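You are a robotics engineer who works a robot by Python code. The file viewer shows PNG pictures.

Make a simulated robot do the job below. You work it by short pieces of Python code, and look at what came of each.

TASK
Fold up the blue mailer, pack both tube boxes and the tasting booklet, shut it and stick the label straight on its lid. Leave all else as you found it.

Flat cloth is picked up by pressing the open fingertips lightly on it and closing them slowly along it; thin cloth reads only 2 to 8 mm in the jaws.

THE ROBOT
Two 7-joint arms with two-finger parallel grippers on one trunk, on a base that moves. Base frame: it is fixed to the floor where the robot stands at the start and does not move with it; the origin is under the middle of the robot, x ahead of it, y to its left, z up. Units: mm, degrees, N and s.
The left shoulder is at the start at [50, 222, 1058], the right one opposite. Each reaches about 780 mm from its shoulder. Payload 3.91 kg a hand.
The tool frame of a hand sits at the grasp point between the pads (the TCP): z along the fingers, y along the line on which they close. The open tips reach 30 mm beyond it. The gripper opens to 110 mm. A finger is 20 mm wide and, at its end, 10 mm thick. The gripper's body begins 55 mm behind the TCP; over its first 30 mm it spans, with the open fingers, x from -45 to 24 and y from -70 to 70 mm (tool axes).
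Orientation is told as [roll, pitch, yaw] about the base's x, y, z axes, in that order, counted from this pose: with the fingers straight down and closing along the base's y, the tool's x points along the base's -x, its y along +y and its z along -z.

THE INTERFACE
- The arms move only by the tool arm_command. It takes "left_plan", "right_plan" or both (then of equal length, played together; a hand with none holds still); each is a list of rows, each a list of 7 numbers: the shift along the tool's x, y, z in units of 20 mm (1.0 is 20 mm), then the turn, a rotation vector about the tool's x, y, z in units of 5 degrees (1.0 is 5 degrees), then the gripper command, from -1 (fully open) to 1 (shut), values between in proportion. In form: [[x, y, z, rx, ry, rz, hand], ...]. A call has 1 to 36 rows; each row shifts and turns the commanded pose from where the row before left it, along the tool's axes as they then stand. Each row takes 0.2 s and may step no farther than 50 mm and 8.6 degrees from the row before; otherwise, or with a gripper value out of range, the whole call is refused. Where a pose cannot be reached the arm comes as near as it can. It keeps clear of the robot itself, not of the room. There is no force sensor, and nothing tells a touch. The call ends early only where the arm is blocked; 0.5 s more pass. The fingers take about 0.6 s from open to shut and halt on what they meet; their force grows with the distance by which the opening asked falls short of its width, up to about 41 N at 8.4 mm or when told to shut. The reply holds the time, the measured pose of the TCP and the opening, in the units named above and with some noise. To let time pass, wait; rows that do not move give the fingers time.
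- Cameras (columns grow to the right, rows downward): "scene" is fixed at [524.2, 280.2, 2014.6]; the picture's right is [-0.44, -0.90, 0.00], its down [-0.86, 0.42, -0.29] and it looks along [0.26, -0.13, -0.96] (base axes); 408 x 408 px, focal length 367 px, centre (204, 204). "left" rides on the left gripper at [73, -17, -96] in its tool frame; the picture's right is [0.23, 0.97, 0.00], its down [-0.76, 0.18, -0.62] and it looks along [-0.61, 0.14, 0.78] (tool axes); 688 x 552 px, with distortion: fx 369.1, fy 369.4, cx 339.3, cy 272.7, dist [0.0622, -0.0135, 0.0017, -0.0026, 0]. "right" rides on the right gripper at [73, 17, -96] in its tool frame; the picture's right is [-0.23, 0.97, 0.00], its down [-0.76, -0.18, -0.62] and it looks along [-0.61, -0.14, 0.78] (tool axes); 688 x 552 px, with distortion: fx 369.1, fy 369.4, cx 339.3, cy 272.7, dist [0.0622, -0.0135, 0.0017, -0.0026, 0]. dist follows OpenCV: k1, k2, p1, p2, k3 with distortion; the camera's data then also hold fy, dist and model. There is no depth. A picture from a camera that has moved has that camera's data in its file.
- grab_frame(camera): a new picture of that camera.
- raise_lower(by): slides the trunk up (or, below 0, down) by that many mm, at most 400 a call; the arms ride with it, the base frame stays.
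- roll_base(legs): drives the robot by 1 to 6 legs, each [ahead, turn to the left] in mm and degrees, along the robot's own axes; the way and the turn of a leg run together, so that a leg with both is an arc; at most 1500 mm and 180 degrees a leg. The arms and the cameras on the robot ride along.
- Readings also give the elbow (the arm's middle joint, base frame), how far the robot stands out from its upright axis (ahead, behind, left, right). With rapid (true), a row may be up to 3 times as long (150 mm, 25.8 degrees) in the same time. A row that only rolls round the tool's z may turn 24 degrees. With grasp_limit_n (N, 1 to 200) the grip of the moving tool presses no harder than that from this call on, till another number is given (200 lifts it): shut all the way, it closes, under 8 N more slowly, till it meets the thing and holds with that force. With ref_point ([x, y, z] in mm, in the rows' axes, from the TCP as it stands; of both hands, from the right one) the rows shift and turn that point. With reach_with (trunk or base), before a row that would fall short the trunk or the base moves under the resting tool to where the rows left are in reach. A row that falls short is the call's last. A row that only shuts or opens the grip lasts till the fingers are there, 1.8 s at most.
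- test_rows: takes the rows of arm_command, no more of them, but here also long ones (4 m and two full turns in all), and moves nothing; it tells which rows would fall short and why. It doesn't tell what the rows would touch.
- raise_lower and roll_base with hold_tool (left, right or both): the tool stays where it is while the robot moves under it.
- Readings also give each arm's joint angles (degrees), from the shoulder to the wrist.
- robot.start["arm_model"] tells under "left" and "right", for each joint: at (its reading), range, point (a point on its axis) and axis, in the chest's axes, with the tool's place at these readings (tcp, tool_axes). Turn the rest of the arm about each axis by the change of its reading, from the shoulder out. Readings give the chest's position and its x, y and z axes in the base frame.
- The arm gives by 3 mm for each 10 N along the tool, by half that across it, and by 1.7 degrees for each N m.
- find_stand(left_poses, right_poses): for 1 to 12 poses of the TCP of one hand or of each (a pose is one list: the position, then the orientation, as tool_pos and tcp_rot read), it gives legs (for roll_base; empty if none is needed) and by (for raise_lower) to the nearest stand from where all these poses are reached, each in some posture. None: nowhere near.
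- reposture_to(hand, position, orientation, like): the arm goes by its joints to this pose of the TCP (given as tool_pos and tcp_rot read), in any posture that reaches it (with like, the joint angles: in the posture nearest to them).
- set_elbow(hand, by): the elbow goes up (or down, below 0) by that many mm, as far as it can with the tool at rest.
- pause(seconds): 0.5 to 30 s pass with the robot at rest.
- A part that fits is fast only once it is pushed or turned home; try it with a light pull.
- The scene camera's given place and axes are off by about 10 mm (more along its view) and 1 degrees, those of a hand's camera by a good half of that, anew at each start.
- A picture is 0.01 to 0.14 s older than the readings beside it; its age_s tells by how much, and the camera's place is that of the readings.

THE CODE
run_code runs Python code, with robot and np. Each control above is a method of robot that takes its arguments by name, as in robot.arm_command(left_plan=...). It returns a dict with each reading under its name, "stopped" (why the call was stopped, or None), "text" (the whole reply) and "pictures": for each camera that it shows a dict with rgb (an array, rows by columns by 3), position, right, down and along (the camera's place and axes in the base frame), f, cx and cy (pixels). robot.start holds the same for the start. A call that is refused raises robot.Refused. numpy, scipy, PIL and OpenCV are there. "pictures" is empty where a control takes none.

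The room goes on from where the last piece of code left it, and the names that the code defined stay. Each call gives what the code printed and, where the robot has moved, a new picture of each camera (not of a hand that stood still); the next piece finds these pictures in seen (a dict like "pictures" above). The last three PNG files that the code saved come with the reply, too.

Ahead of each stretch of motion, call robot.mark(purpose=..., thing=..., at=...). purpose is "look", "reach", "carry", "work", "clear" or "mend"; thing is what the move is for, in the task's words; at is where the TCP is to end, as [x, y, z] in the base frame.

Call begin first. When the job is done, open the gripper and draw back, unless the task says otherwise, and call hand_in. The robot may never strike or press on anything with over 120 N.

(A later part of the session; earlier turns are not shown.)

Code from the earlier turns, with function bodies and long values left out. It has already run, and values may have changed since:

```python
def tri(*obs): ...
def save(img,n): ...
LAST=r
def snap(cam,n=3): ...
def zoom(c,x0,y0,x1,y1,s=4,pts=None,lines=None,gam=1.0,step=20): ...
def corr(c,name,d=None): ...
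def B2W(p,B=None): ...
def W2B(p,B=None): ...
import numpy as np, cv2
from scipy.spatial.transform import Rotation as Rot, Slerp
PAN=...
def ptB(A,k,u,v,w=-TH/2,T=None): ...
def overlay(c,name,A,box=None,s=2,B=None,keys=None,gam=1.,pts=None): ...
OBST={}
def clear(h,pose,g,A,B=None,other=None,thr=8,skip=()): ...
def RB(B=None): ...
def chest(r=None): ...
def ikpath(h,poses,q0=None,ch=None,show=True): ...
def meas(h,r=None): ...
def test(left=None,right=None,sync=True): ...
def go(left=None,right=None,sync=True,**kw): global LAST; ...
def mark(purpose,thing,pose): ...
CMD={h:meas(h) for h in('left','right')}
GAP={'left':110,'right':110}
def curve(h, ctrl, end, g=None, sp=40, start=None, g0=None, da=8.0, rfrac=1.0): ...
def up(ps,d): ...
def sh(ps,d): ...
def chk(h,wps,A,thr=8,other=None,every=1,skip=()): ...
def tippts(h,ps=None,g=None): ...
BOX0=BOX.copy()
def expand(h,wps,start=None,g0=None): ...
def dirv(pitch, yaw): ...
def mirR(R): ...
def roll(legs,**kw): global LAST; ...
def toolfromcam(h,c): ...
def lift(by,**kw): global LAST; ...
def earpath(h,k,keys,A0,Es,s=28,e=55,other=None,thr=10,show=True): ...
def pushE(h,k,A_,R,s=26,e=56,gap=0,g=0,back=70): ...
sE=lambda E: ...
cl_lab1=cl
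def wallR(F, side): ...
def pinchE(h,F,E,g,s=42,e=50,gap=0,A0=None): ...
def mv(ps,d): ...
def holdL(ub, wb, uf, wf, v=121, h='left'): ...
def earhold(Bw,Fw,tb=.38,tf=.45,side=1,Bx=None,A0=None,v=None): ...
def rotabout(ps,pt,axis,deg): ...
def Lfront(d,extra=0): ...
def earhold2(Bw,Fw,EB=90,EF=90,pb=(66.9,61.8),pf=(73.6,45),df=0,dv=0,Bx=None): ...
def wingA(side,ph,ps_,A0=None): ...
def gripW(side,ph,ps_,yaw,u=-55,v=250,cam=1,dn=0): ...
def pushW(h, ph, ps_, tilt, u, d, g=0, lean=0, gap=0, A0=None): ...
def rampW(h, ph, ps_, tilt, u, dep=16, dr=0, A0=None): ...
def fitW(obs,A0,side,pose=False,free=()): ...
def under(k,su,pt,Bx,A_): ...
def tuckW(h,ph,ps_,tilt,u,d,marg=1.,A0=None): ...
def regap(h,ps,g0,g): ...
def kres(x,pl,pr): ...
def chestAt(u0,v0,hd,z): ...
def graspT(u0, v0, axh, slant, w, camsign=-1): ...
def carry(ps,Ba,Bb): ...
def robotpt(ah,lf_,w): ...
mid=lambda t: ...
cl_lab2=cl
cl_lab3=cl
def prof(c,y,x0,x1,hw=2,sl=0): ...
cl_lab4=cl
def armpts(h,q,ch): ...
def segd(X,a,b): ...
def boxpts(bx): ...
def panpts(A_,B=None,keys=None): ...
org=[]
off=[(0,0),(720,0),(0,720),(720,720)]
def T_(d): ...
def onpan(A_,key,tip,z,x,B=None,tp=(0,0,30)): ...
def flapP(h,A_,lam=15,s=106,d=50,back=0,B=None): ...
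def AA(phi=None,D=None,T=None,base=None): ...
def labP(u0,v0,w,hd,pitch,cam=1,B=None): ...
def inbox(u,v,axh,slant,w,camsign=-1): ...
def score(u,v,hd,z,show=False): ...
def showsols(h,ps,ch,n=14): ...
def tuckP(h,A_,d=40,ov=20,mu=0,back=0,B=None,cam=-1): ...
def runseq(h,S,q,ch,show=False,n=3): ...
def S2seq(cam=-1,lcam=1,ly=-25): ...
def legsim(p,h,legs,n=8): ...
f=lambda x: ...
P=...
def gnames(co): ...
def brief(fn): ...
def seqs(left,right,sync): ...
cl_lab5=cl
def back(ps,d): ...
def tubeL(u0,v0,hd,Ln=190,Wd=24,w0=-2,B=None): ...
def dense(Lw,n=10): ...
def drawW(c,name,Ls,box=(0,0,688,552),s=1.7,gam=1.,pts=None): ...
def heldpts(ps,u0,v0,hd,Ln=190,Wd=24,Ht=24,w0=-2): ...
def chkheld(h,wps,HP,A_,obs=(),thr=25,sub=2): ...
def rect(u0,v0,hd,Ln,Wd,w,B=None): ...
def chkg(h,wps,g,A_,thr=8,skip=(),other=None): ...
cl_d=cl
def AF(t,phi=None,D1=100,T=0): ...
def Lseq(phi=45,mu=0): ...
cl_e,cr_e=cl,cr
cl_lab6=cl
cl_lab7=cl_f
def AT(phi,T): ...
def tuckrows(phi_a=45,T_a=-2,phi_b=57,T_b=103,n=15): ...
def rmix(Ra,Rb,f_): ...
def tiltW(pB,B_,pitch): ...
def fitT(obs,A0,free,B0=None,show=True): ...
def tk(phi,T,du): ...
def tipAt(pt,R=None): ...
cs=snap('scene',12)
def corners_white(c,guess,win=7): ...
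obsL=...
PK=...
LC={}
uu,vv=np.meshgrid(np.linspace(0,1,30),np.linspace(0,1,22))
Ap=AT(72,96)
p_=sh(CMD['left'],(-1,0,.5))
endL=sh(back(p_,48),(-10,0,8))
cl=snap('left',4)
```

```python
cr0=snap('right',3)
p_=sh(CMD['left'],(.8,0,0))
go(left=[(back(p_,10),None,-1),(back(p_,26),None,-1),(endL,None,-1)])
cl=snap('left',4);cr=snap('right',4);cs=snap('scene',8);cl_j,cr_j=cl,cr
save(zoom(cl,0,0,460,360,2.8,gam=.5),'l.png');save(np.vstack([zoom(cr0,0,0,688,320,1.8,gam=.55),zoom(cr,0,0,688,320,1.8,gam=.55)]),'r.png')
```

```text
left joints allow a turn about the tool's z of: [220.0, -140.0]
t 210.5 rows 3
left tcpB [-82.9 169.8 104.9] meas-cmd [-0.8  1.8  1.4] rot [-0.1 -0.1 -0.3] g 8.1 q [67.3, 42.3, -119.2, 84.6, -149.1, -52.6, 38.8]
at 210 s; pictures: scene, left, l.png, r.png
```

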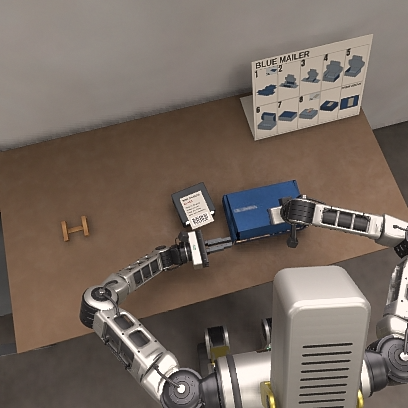

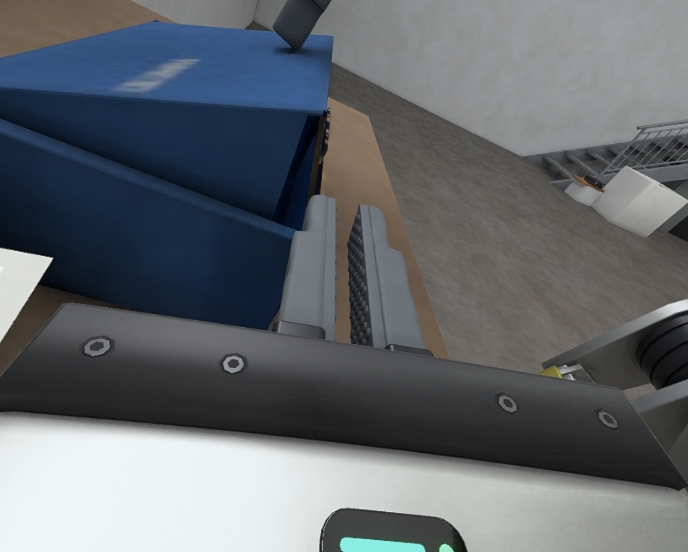

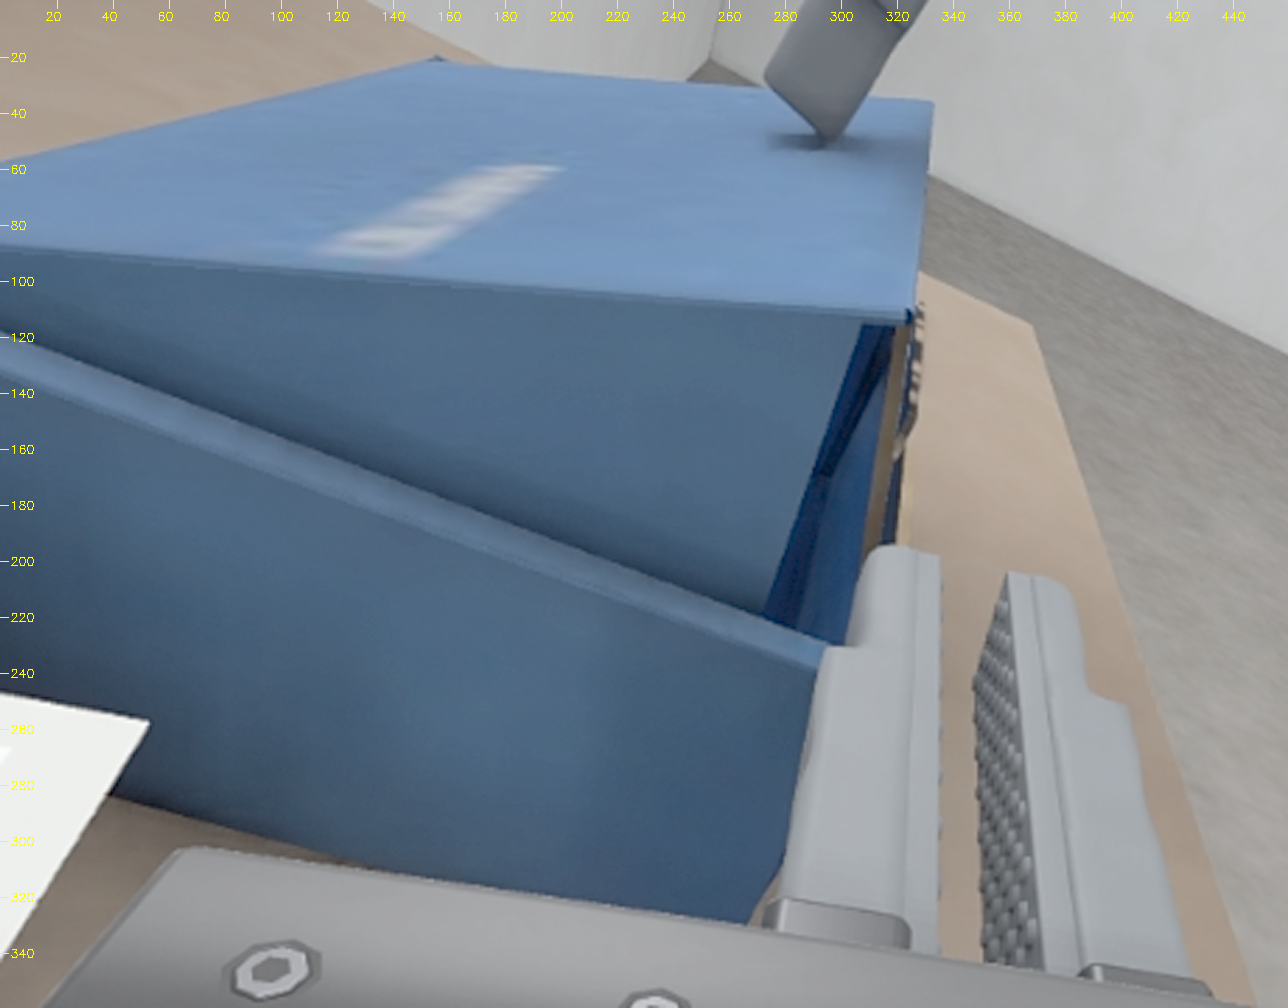

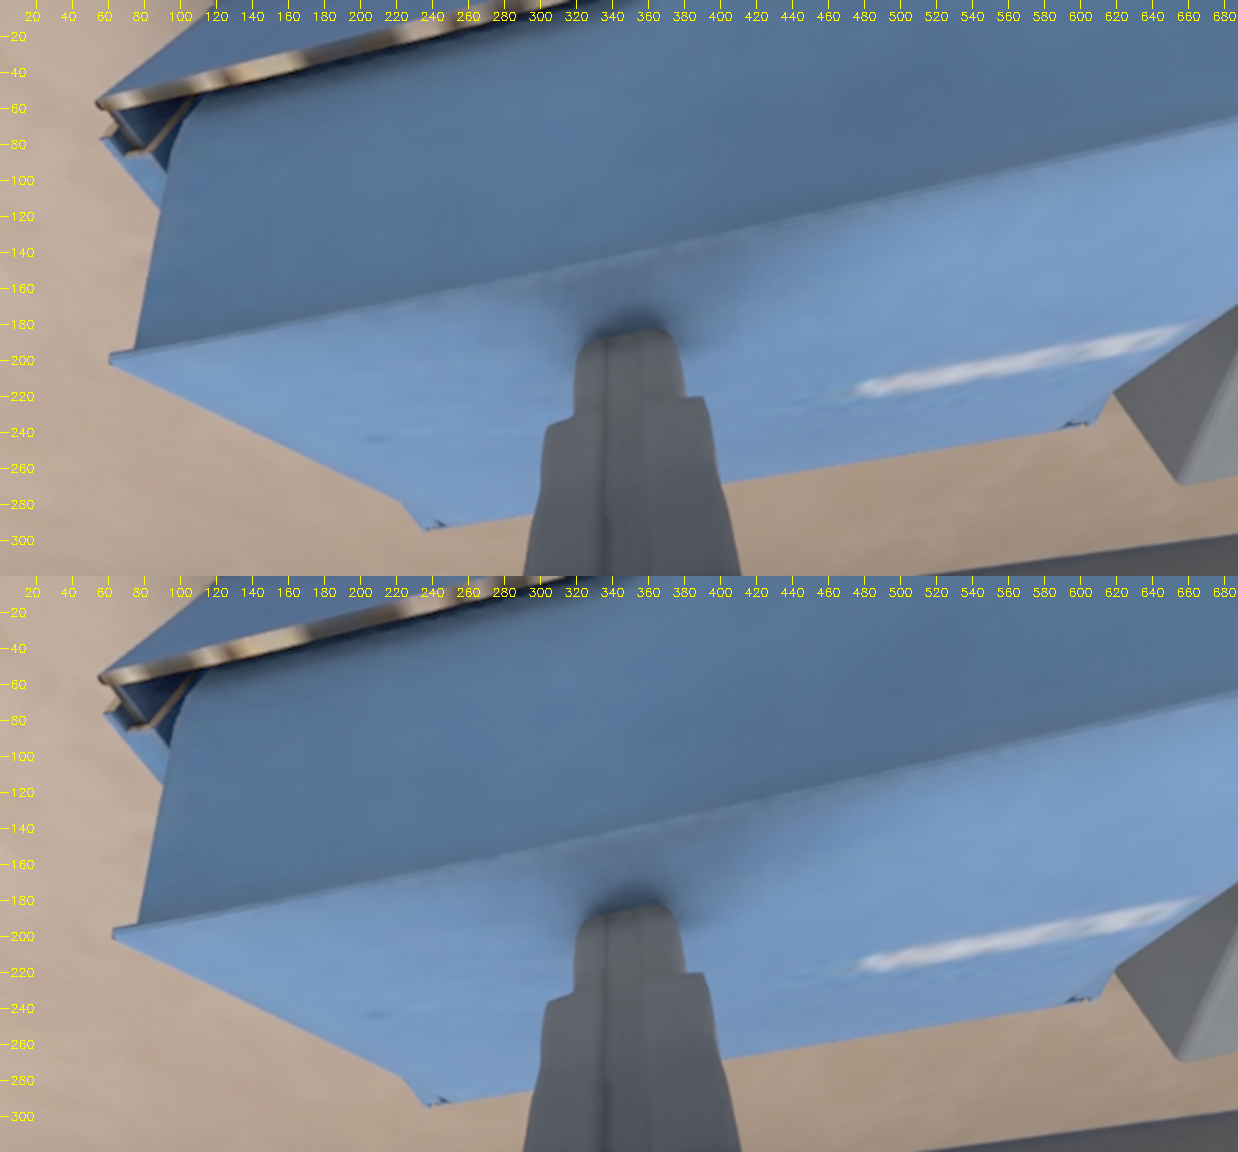

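```python
ob=[('right',cr_j,*o) for o in [('F',-157.7,-122.6,(57,57)),('lid',313,-114.5,(63.5,198)),('B',157.7,-122.6,(240,293.5)),('B',157.7,122.6,(603,235)),('Sr',-76.5,-211,(83,84),-1.5),('Or',-80.4,-204.7,(59,76),-1.5)]]
ob+=[('left',cl_j,*o) for o in [('lid',313,114.5,(324,112)),('lid',313,-114.5,(332.5,36),-2),('B',157.7,-122.6,(156,21))]]
ob+=[('scene',cs,*o) for o in [('B',157.7,122.6,(225,194.6)),('B',157.7,-122.6,(295,179.4))]]
Bt,At,pt_=fitT(ob,AT(71,96),['B','lid','F'])
hin=W2B(tiltW(ptB(At,'lid',159.5,0),Bt,pt_));print(hin.round(1))
tipB=W2B(meas('right')[0]+meas('right')[1]@[9.4,0,30]);print(tipB.round(1))
hin=np.array([hin[0],-25,80.4]);rad=np.hypot(tipB[0]-hin[0],tipB[2]-hin[2]);a0=np.degrees(np.arcsin((tipB[2]-hin[2])/rad));print(rad,a0)
def arcP(wt):
    return tipAt([hin[0]-1-np.sqrt(rad**2-(wt-hin[2])**2),-25,wt])
pr=[(arcP(w_),0,-1) for w_ in(118,108,98,90)]
mark('work','lid of the blue mailer',arcP(81))
go(right=pr)
cl=snap('left',4);cr=snap('right',4);cs=snap('scene',8)
save(zoom(cl,0,0,460,360,2.8,gam=.5),'l.png');save(zoom(cr,0,0,688,360,2,gam=.55),'r.png')
```

```text
shift [ 3.2 -0.2  0. ] dhead -0.82 pitch -0.45 scene off [ 0.8 -0.5] {'B': 91.0, 'lid': 68.9, 'F': 85.4} res [1.1 1.4 2.1 1.9 0.2 0.9 1.8 1.6 0.8 0.6 1.5]
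[81.6 -1.3 79.2]
[-40.8 -24.4 126.4]
130.77081919004314 20.58900185401403
right joints allow a turn about the tool's z of: [160.0, -250.0]
t 211.7 rows 4
right tcpB [-48.7 -23.6 121.4] meas-cmd [-0.2  1.4 -0. ] rot [-0.1 -0.1  0.2] g 0.0 q [73.3, 38.0, -89.8, 106.5, 60.5, -77.8, 66.9]
at 212 s; pictures: scene, right, l.png, r.png
```

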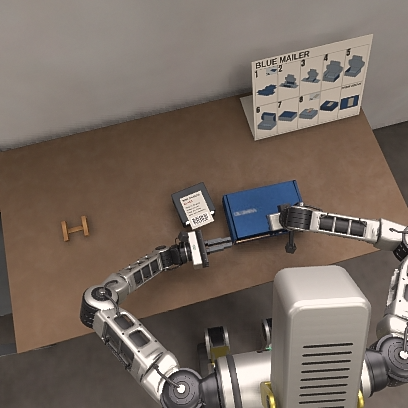

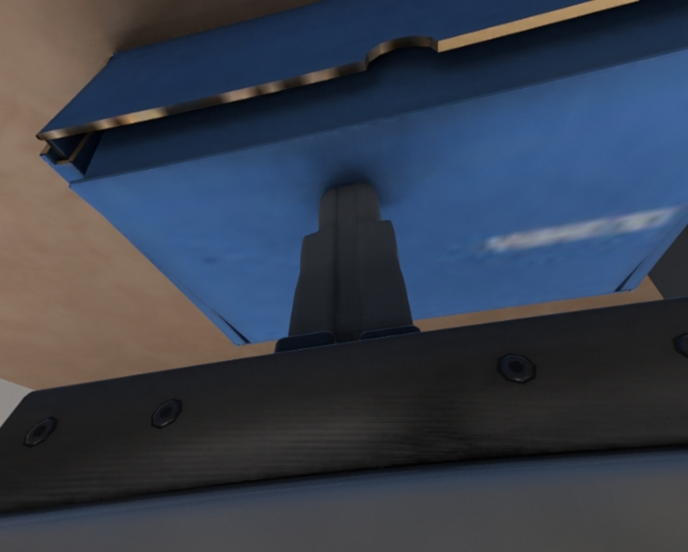

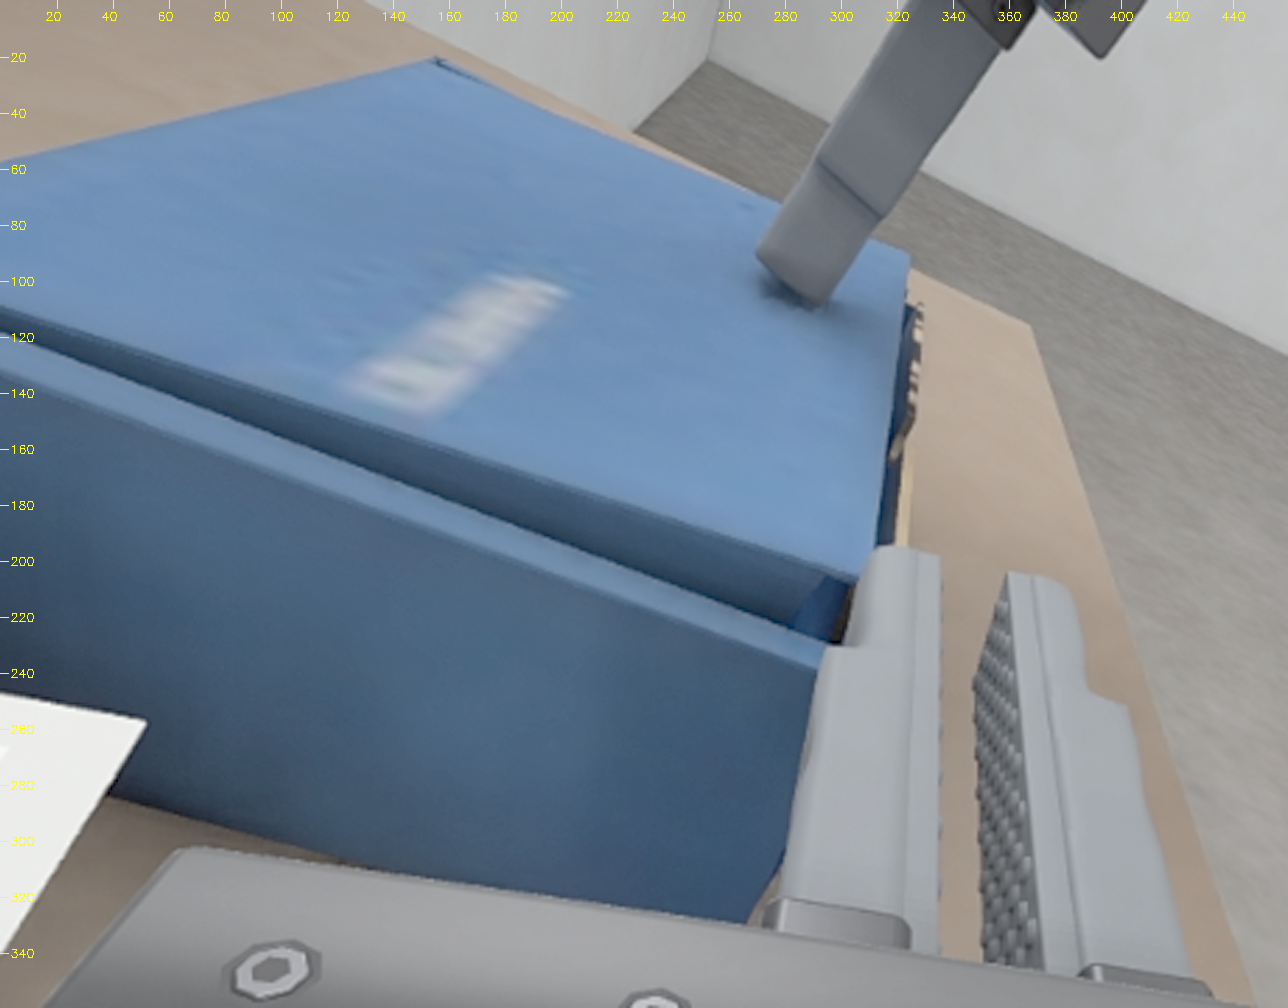

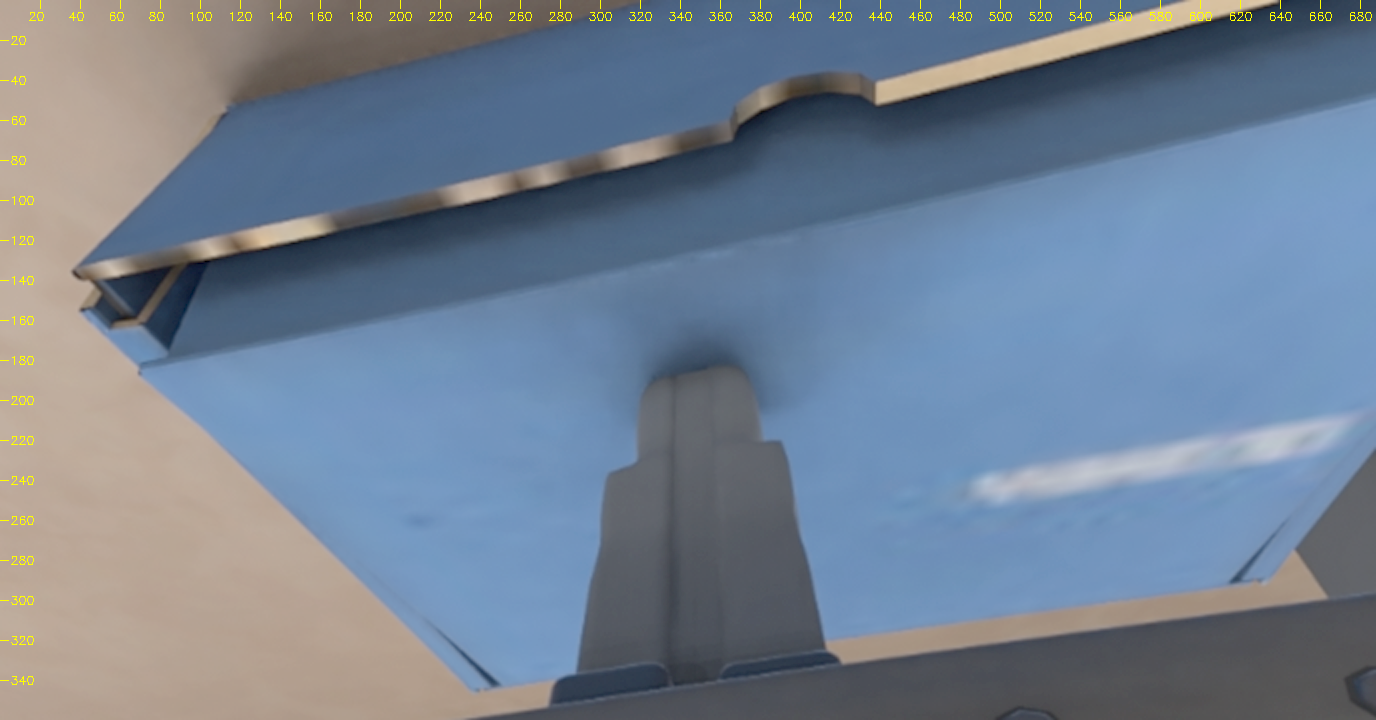

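```python
go(right=[(arcP(83),0,-1),(arcP(78.5),0,-1)])
cl=snap('left',4);cr=snap('right',4);cs=snap('scene',8);cl_k,cr_k=cl,cr
save(zoom(cl,0,0,460,360,2.8,gam=.5),'l.png');save(zoom(cr,0,0,688,360,2,gam=.55),'r.png')
```

```text
right joints allow a turn about the tool's z of: [160.0, -250.0]
t 212.4 rows 2
right tcpB [-49.1 -25.7 110.6] meas-cmd [-0.2 -0.7  0.7] rot [-0.1 -0.2  0.2] g 0.0 q [72.1, 37.7, -90.3, 105.8, 59.1, -76.9, 67.0]
at 212 s; pictures: scene, right, l.png, r.png
```

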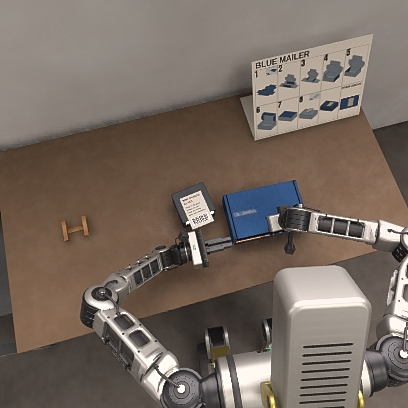

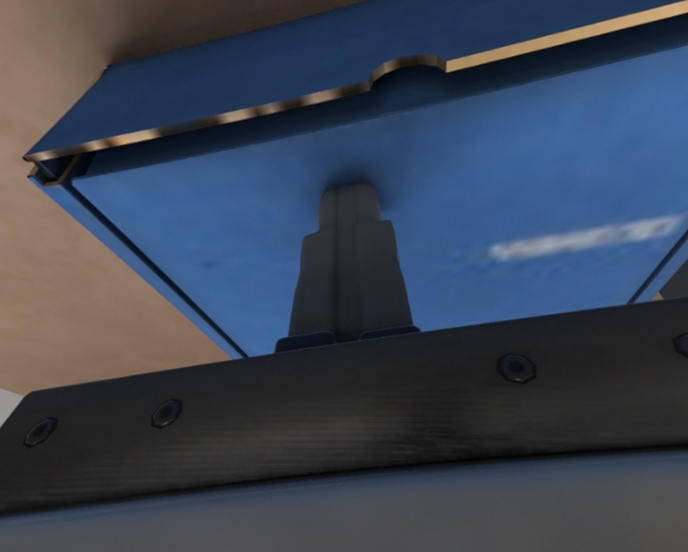

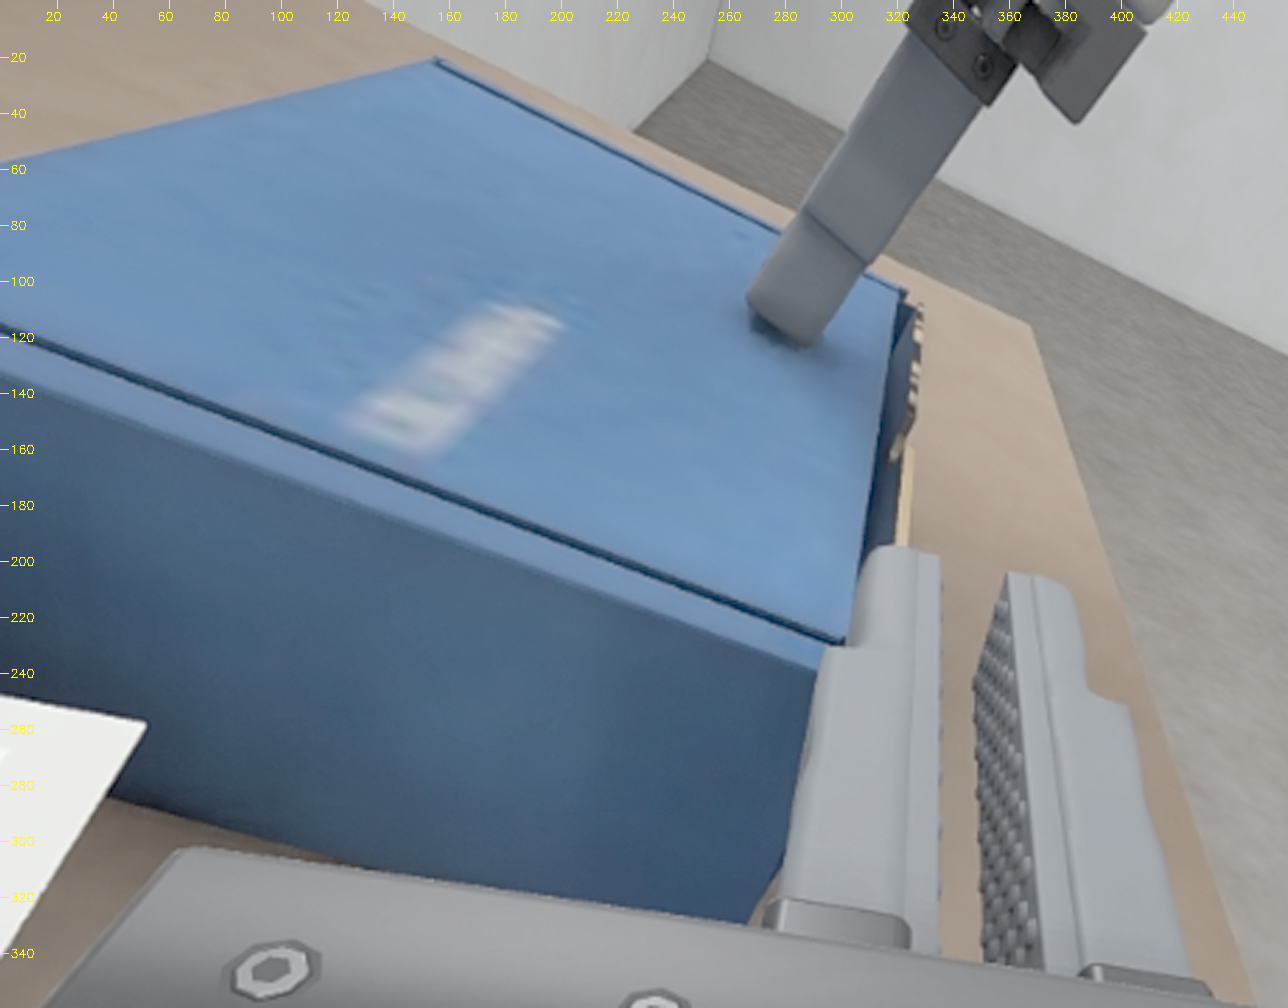

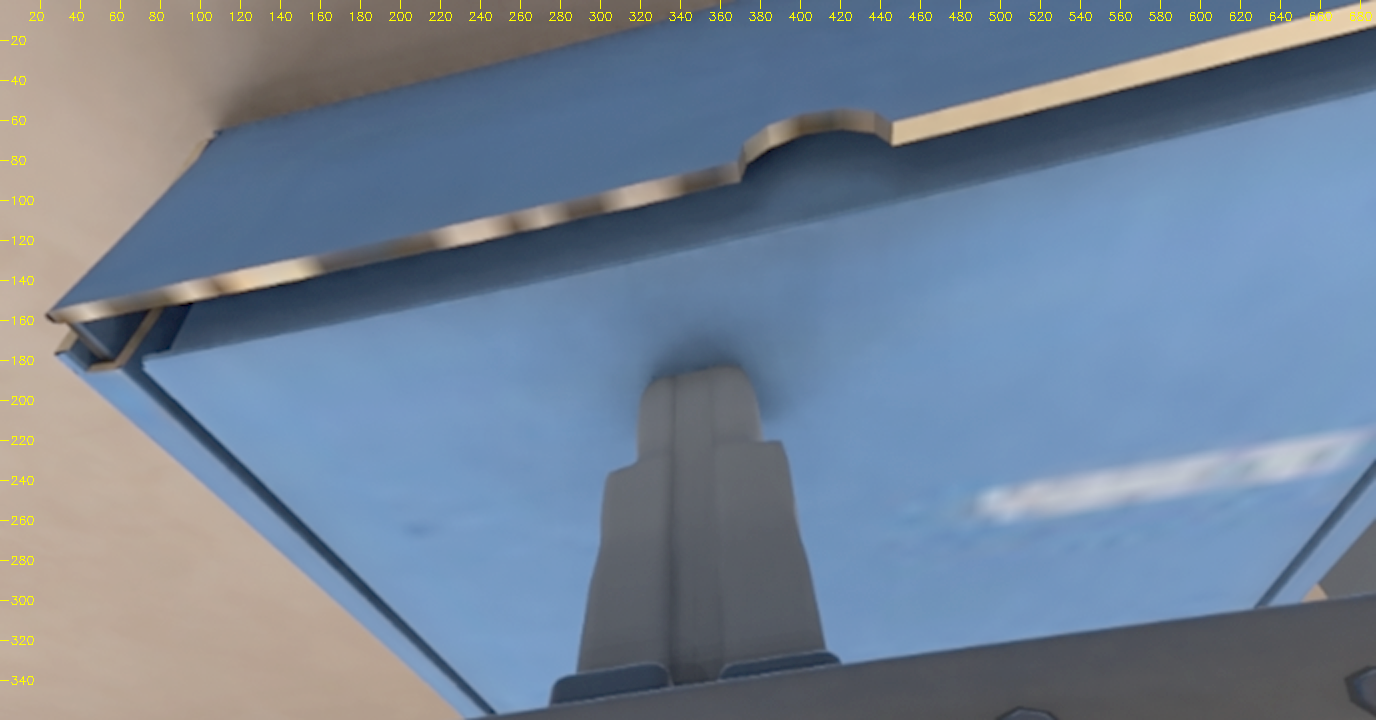

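```python
BOX=Bt.copy();BT=BOX.copy();A=dict(At);A.update(lid=90-A['B'],T=86,Dl=89,Dr=89)
hovR=inbox(42,-25,90,0,160)
wpR=[(up(CMD['right'],10),0,-1)]+curve('right',[B2W([-45,-25,170])],hovR,0,sp=40,start=up(CMD['right'],10))
chk('right',wpR[1:],A,thr=12,other=(CMD['left'],8));test(right=wpR)
mark('clear','lid of the blue mailer',hovR)
go(right=wpR)
cl=snap('left',4);cr=snap('right',6);cs=snap('scene',8);cl_m,cr_m=cl,cr
save(zoom(cl,0,0,460,360,2.8,gam=.5),'l.png');save(overlay(cr,'right',A,(0,0,688,380),2,gam=.6,keys=['lid','F','Sl','Sr','B']),'r.png')
```

```text
right 1 {'body:T': 11.4}
  right 2 {'body:T': -2.2}
  right 3 {'body:T': -12.6}
  right 4 {'body:T': -18.0}
  right 5 {'body:T': -15.1}
  right 6 {'body:T': -11.7}
  right 7 {'body:lid': 7.2, 'body:T': -8.1}
  right 8 {'body:lid': 6.3, 'body:T': -4.9}
  right 9 {'f+:T': 9.8, 'f-:T': 8.5, 'body:lid': 6.8, 'body:T': -8.4}
  right 10 {'f+:T': 6.5, 'f-:T': 5.5, 'body:lid': 8.4, 'body:T': -8.8}
  right 11 {'f+:T': 3.5, 'f-:T': 2.7, 'body:lid': 10.5, 'body:T': -6.1}
13 rows: every row is in reach
right joints allow a turn about the tool's z of: [220.0, -120.0]
t 215.4 rows 13
right tcpB [ 40.6 -26.  190.4] meas-cmd [-1.4 -1.   0.4] rot [0.1 0.3 0.1] g 0.0 q [85.9, 21.3, -89.1, 67.1, 86.9, -88.1, -47.9]
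at 215 s; pictures: scene, right, l.png, r.png
```

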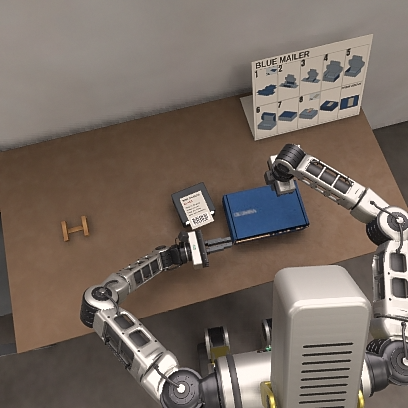

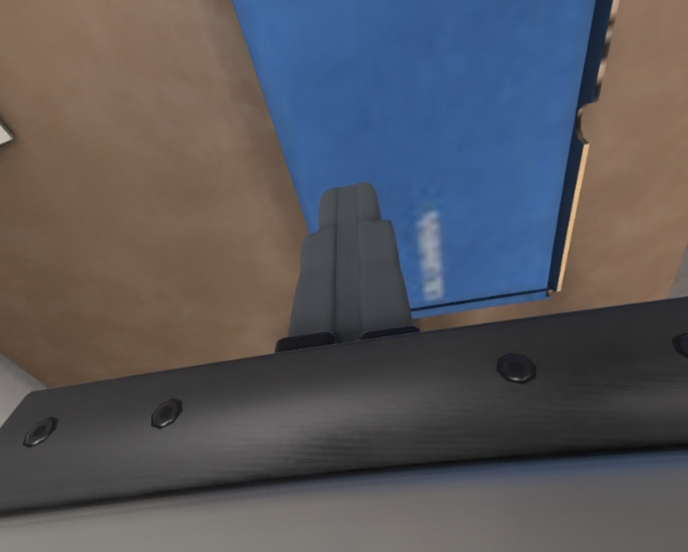

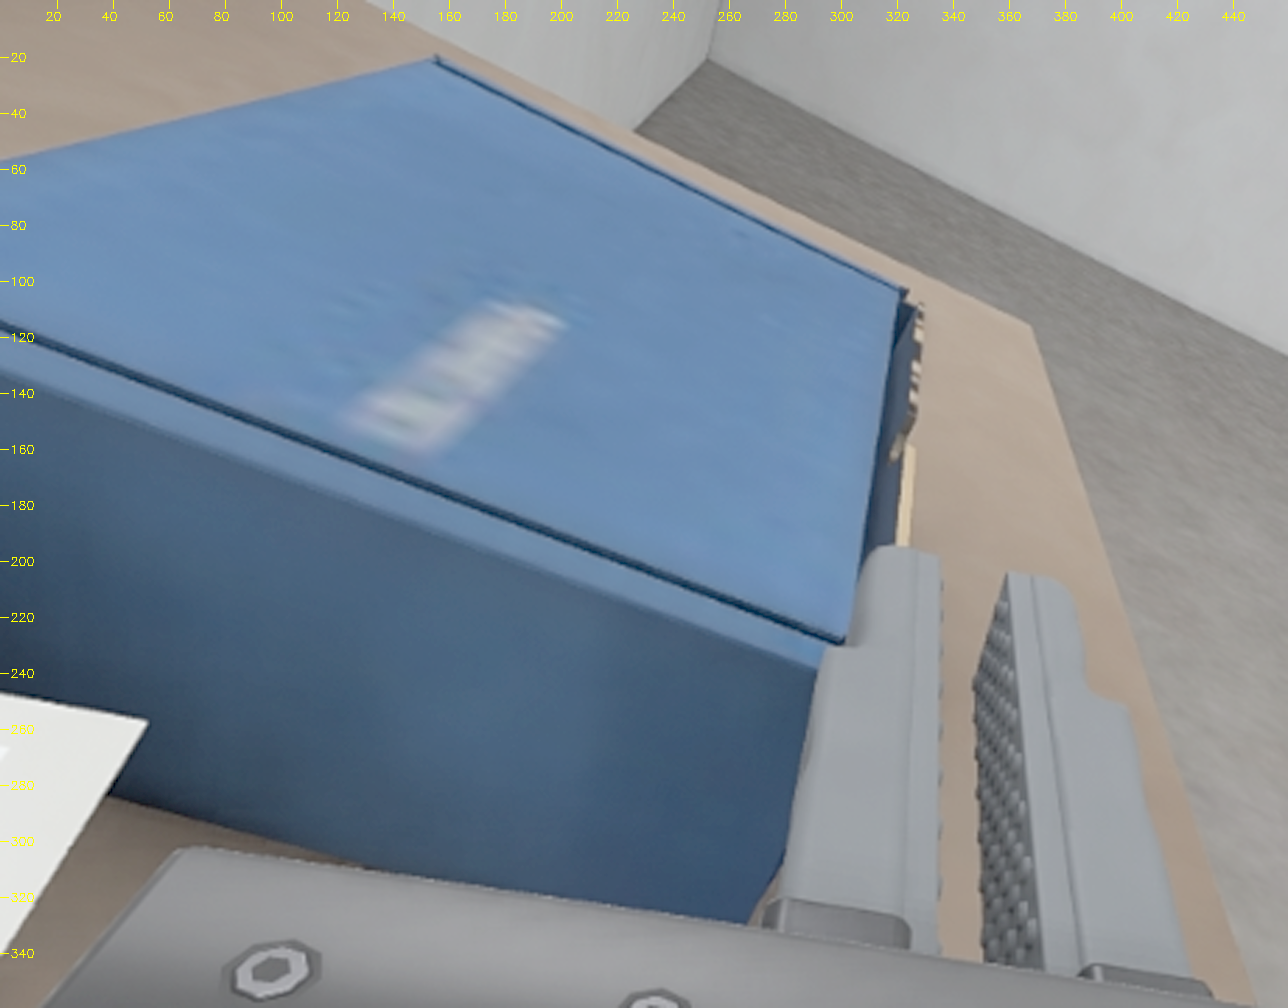

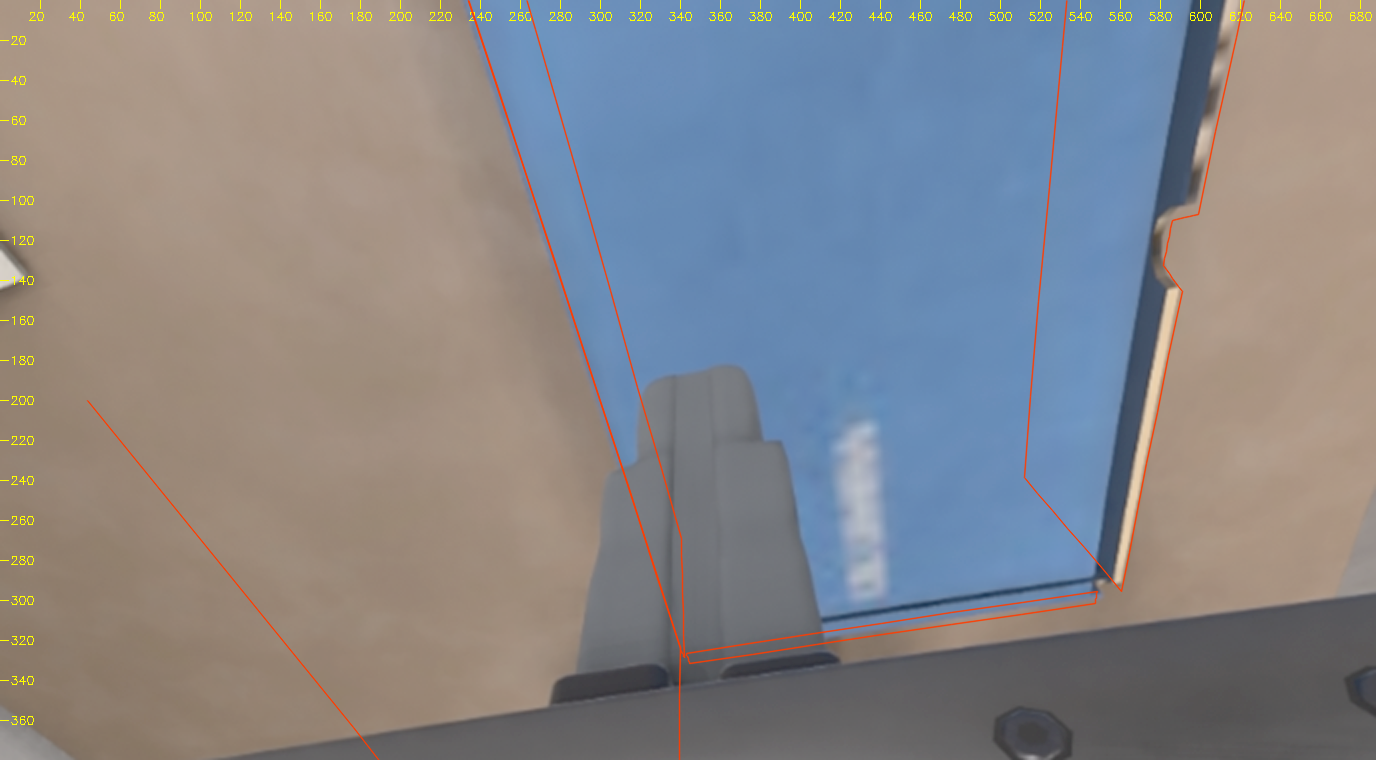

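```python
A['lid']=180-A['B']
LT={k:W2B(v,BOX0) for k,v in LC.items()}
axL=(LT['fl']+LT['fr']-LT['nl']-LT['nr'])/2;labH=np.degrees(np.arctan2(axL[1],axL[0]));nearC=(LT['nl']+LT['nr'])/2;print(labH,nearC,np.linalg.norm(axL))
aL=np.array([np.cos(np.radians(labH)),np.sin(np.radians(labH)),0])
def pickP(ly,ov=15,w=73,pitch=0):
    q_=nearC+aL*ov;return labP(q_[0],q_[1],w,labH+ly,pitch)
def layP(ly,tilt=8,ov=15,Ln=113,uc=2,w=81.6,dv=0):
    # label far edge on the lid, near end raised
    ps=labP(uc-Ln/2+ov,dv,w,ly,0,B=BOX);far=B2W([uc+Ln/2,dv,w]);return rotabout(ps,far,RB()@[0,1,0],tilt)
for ly in(0,-12,-24):
    print(ly,runseq('left',[CMD['left'],back(pickP(ly),45),pickP(ly),up(back(pickP(ly),20),40),up(layP(ly),15),layP(ly),back(layP(ly),50)],np.array(LAST['left_joint angles']),chest(),show=True,n=5)[0])
print(W2B(layP(-12)[0]),clear('left',layP(-12),0,A,thr=10))
```

```text
7.284546256127146 [133.65435532 317.38156049  72.86818953] 112.08563329735993
   left [  70.   40. -125.   84. -143.  -54.   35.] 0.0 elbow [-44. 628. 320.] wrist [ 59. 468. 104.]
   left [ 11.  19. -67.  95. -73. -79.   8.] 0.0 elbow [-212.  551.  132.] wrist [-114.  286.   73.]
   left [ 11.  16. -57.  90. -75. -69.   8.] 0.0 elbow [-212.  536.  129.] wrist [-70. 291.  73.]
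   left [  6.  16. -53. 101. -75. -68.  -2.] 0.0 elbow [-235.  538.  124.] wrist [-90. 289. 113.]
   left [ 17.  -9. -68.  80. -68. -74.  -7.] 0.0 elbow [-201.  401.  137.] wrist [-128.  121.  141.]
   left [ 21.  -8. -74.  77. -64. -77.  -2.] 0.0 elbow [-182.  404.  142.] wrist [-128.  121.  126.]
   left [ 14.  -8. -75.  83. -70. -80.  -6.] 0.0 elbow [-218.  410.  130.] wrist [-177.  124.  133.]
0 21(j5) 36(j6) 39(j2) 39(j2) 14(j2) 15(j2) 15(j2)
   left [  70.   40. -125.   84. -143.  -54.   35.] 0.0 elbow [-44. 628. 320.] wrist [ 59. 468. 104.]
   left [ 16.  31. -74. 101. -70. -71.  14.] 0.0 elbow [-192.  606.  159.] wrist [-116.  341.   73.]
   left [ 16.  28. -66.  95. -70. -63.  14.] 0.0 elbow [-187.  589.  153.] wrist [-71. 337.  73.]
   left [ 12.  29. -61. 106. -68. -63.   5.] 0.0 elbow [-206.  601.  152.] wrist [-91. 339. 113.]
   left [ 18.  -0. -70.  89. -62. -63.  -9.] 0.0 elbow [-190.  447.  131.] wrist [-120.  167.  140.]
   left [ 20.   0. -73.  86. -61. -64.  -4.] 0.0 elbow [-180.  449.  135.] wrist [-120.  167.  125.]
   left [ 14.   3. -75.  95. -65. -68.  -7.] 0.0 elbow [-210.  466.  124.] wrist [-168.  180.  132.]
-12 21(j5) 43(j4) 49(j4) 38(j4) 23(j2) 23(j2) 26(j2)
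   left [  70.   40. -125.   84. -143.  -54.   35.] 0.0 elbow [-44. 628. 320.] wrist [ 59. 468. 104.]
   left [ 21.  41. -80. 104. -72. -62.  24.] 0.0 elbow [-174.  649.  193.] wrist [-105.  396.   73.]
   left [ 22.  37. -74.  97. -71. -55.  24.] 0.0 elbow [-166.  628.  183.] wrist [-62. 383.  73.]
   left [ 19.  41. -69. 109. -66. -55.  15.] 0.0 elbow [-181.  648.  190.] wrist [-81. 388. 113.]
   left [ 23.   9. -74.  95. -54. -54.  -6.] 0.0 elbow [-159.  493.  142.] wrist [-104.  210.  138.]
   left [ 22.   9. -74.  92. -57. -52.  -3.] 0.0 elbow [-164.  491.  140.] wrist [-104.  210.  123.]
   left [ 16.  13. -75. 102. -60. -56.  -6.] 0.0 elbow [-193.  518.  131.] wrist [-148.  233.  129.]
-24 21(j5) 40(j4) 47(j4) 35(j4) 32(j2) 32(j2) 36(j2)
[-67.6051208    6.23735072  99.32291894] {'f-:F': 8.8, 'f-:lid': 3.6, 'f-:T': 5.3}
at 215 s; pictures: none, as the robot has not moved
```

```python
LY=-12
pk=pickP(LY);preP=back(pk,32)
wp=curve('left',[B2W([-105,195,108]),B2W([-110,215,85])],preP,22,sp=30,da=8.3,rfrac=1)
print(len(wp));chk('left',wp+[(pk,22,-2)],A,thr=14);test(left=wp+[(pk,22,-2)])
```

```text
14
  left 2 {'wrist:table': 2.0}
  left 3 {'body:table': 6.3, 'wrist:table': -11.0}
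  left 4 {'body:table': -2.3, 'wrist:table': -21.9}
  left 5 {'body:table': -9.6, 'wrist:table': -30.1}
  left 6 {'body:table': -15.0, 'wrist:table': -35.1}
  left 7 {'body:table': -17.9, 'wrist:table': -27.2}
  left 8 {'body:table': -18.3, 'wrist:table': -22.4}
  left 9 {'body:table': -16.0, 'wrist:table': -14.9}
  left 10 {'body:table': -11.3, 'wrist:table': -5.3}
  left 11 {'body:table': -4.5, 'wrist:table': 4.3}
  left 12 {'body:table': 4.4}
  left 14 {'f+:label': 11.1, 'f-:label': 10.9}
  left 15 {'f+:label': 10.8, 'f-:label': 10.8}
16 rows: every row is in reach
at 215 s; pictures: scene
```

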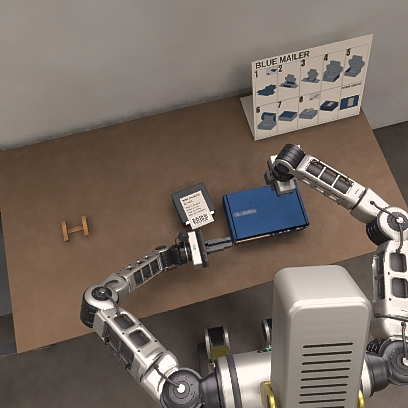

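```python
def levelpath(h,ctrl,end,g,n,bump=0):
    a_=CMD[h];hd_=lambda R:np.degrees(np.arctan2(R[1,2],R[0,2]))
    dy=(hd_(end[1])-hd_(a_[1])+180)%360-180;Rz_=lambda d:Rot.from_euler('z',d,degrees=True).as_matrix()
    rel=Rot.from_matrix((Rz_(dy)@a_[1]).T@end[1]).as_rotvec()
    pos=curve(h,ctrl,(end[0],a_[1]),g,sp=1);out=[]
    for i in range(1,n+1):
        t=i/n;R=Rz_(dy*t)@a_[1]@Rot.from_rotvec(rel*t).as_matrix()
        ax=np.cross([0,0,1],R[:,2]);R=Rot.from_rotvec(ax/np.linalg.norm(ax)*np.radians(bump)*np.sin(np.pi*t)).as_matrix()@R
        out.append(((pos[int(round(t*len(pos)))-1][0][0],R),GAP[h]+(g-GAP[h])*min(1,t*3.5),-1))
    return out
wp=levelpath('left',[B2W([-105,200,118]),B2W([-112,218,98])],preP,22,15,bump=4)
print(len(expand('left',wp)));chk('left',wp+[(pk,22,-2)],A,thr=16);test(left=wp+[(pk,22,-2)])
_=ikpath('left',[w[0] for w in wp[::2]])
```

```text
15
  left 11 {'body:table': 15.9}
  left 12 {'body:table': 14.8}
  left 13 {'body:table': 14.8}
  left 14 {'body:table': 15.0}
  left 15 {'f+:label': 11.1, 'f-:label': 10.9, 'body:table': 15.0}
  left 16 {'f+:label': 10.8, 'f-:label': 10.8, 'body:table': 15.0}
17 rows: every row is in reach
0 [  67.   45. -120.   90. -142.  -47.   36.] 0.0 elbow [-221.  532.  315.]
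1 [  61.   51. -114.  100. -128.  -37.   31.] 0.0 elbow [-250.  558.  309.]
2 [  49.   56. -102.  107. -111.  -32.   20.] 0.0 elbow [-286.  575.  289.]
3 [ 37.  56. -92. 111. -92. -34.   9.] 0.0 elbow [-311.  577.  267.]
4 [ 29.  53. -86. 111. -79. -42.   3.] 0.0 elbow [-324.  566.  242.]
5 [ 23.  47. -81. 110. -72. -51.   3.] 0.0 elbow [-333.  545.  213.]
6 [ 19.  39. -76. 105. -69. -60.   8.] 0.0 elbow [-341.  514.  183.]
7 [ 15.  30. -71.  99. -71. -68.  14.] 0.0 elbow [-350.  475.  156.]
at 215 s; pictures: scene
```

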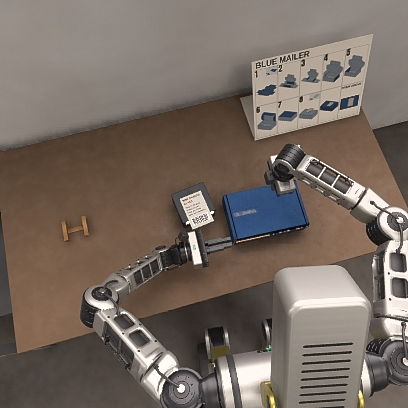

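```python
mark('reach','label',pk)
go(left=wp)
cl=snap('left',6);cl_n=cl;cs=snap('scene',6)
labLines=[[LC[k] for k in('nr','nl','fl','fr','nr')]]
save(drawW(cl,'left',labLines,box=(150,0,560,360),s=3.2,gam=.7,pts=tippts('left')),'l.png');save(zoom(cs,120,160,330,300,6,gam=.7),'s.png')
```

```text
left joints allow a turn about the tool's z of: [220.0, -160.0]
t 219.0 rows 15
left tcpB [-54.2 219.   74.1] meas-cmd [-0.1  3.7  1.1] rot [ 0.1  0.1 -0.3] g 21.1 q [22.4, 32.7, -79.8, 100.5, -65.7, -74.4, 16.6]
at 219 s; pictures: scene, left, l.png, s.png
```

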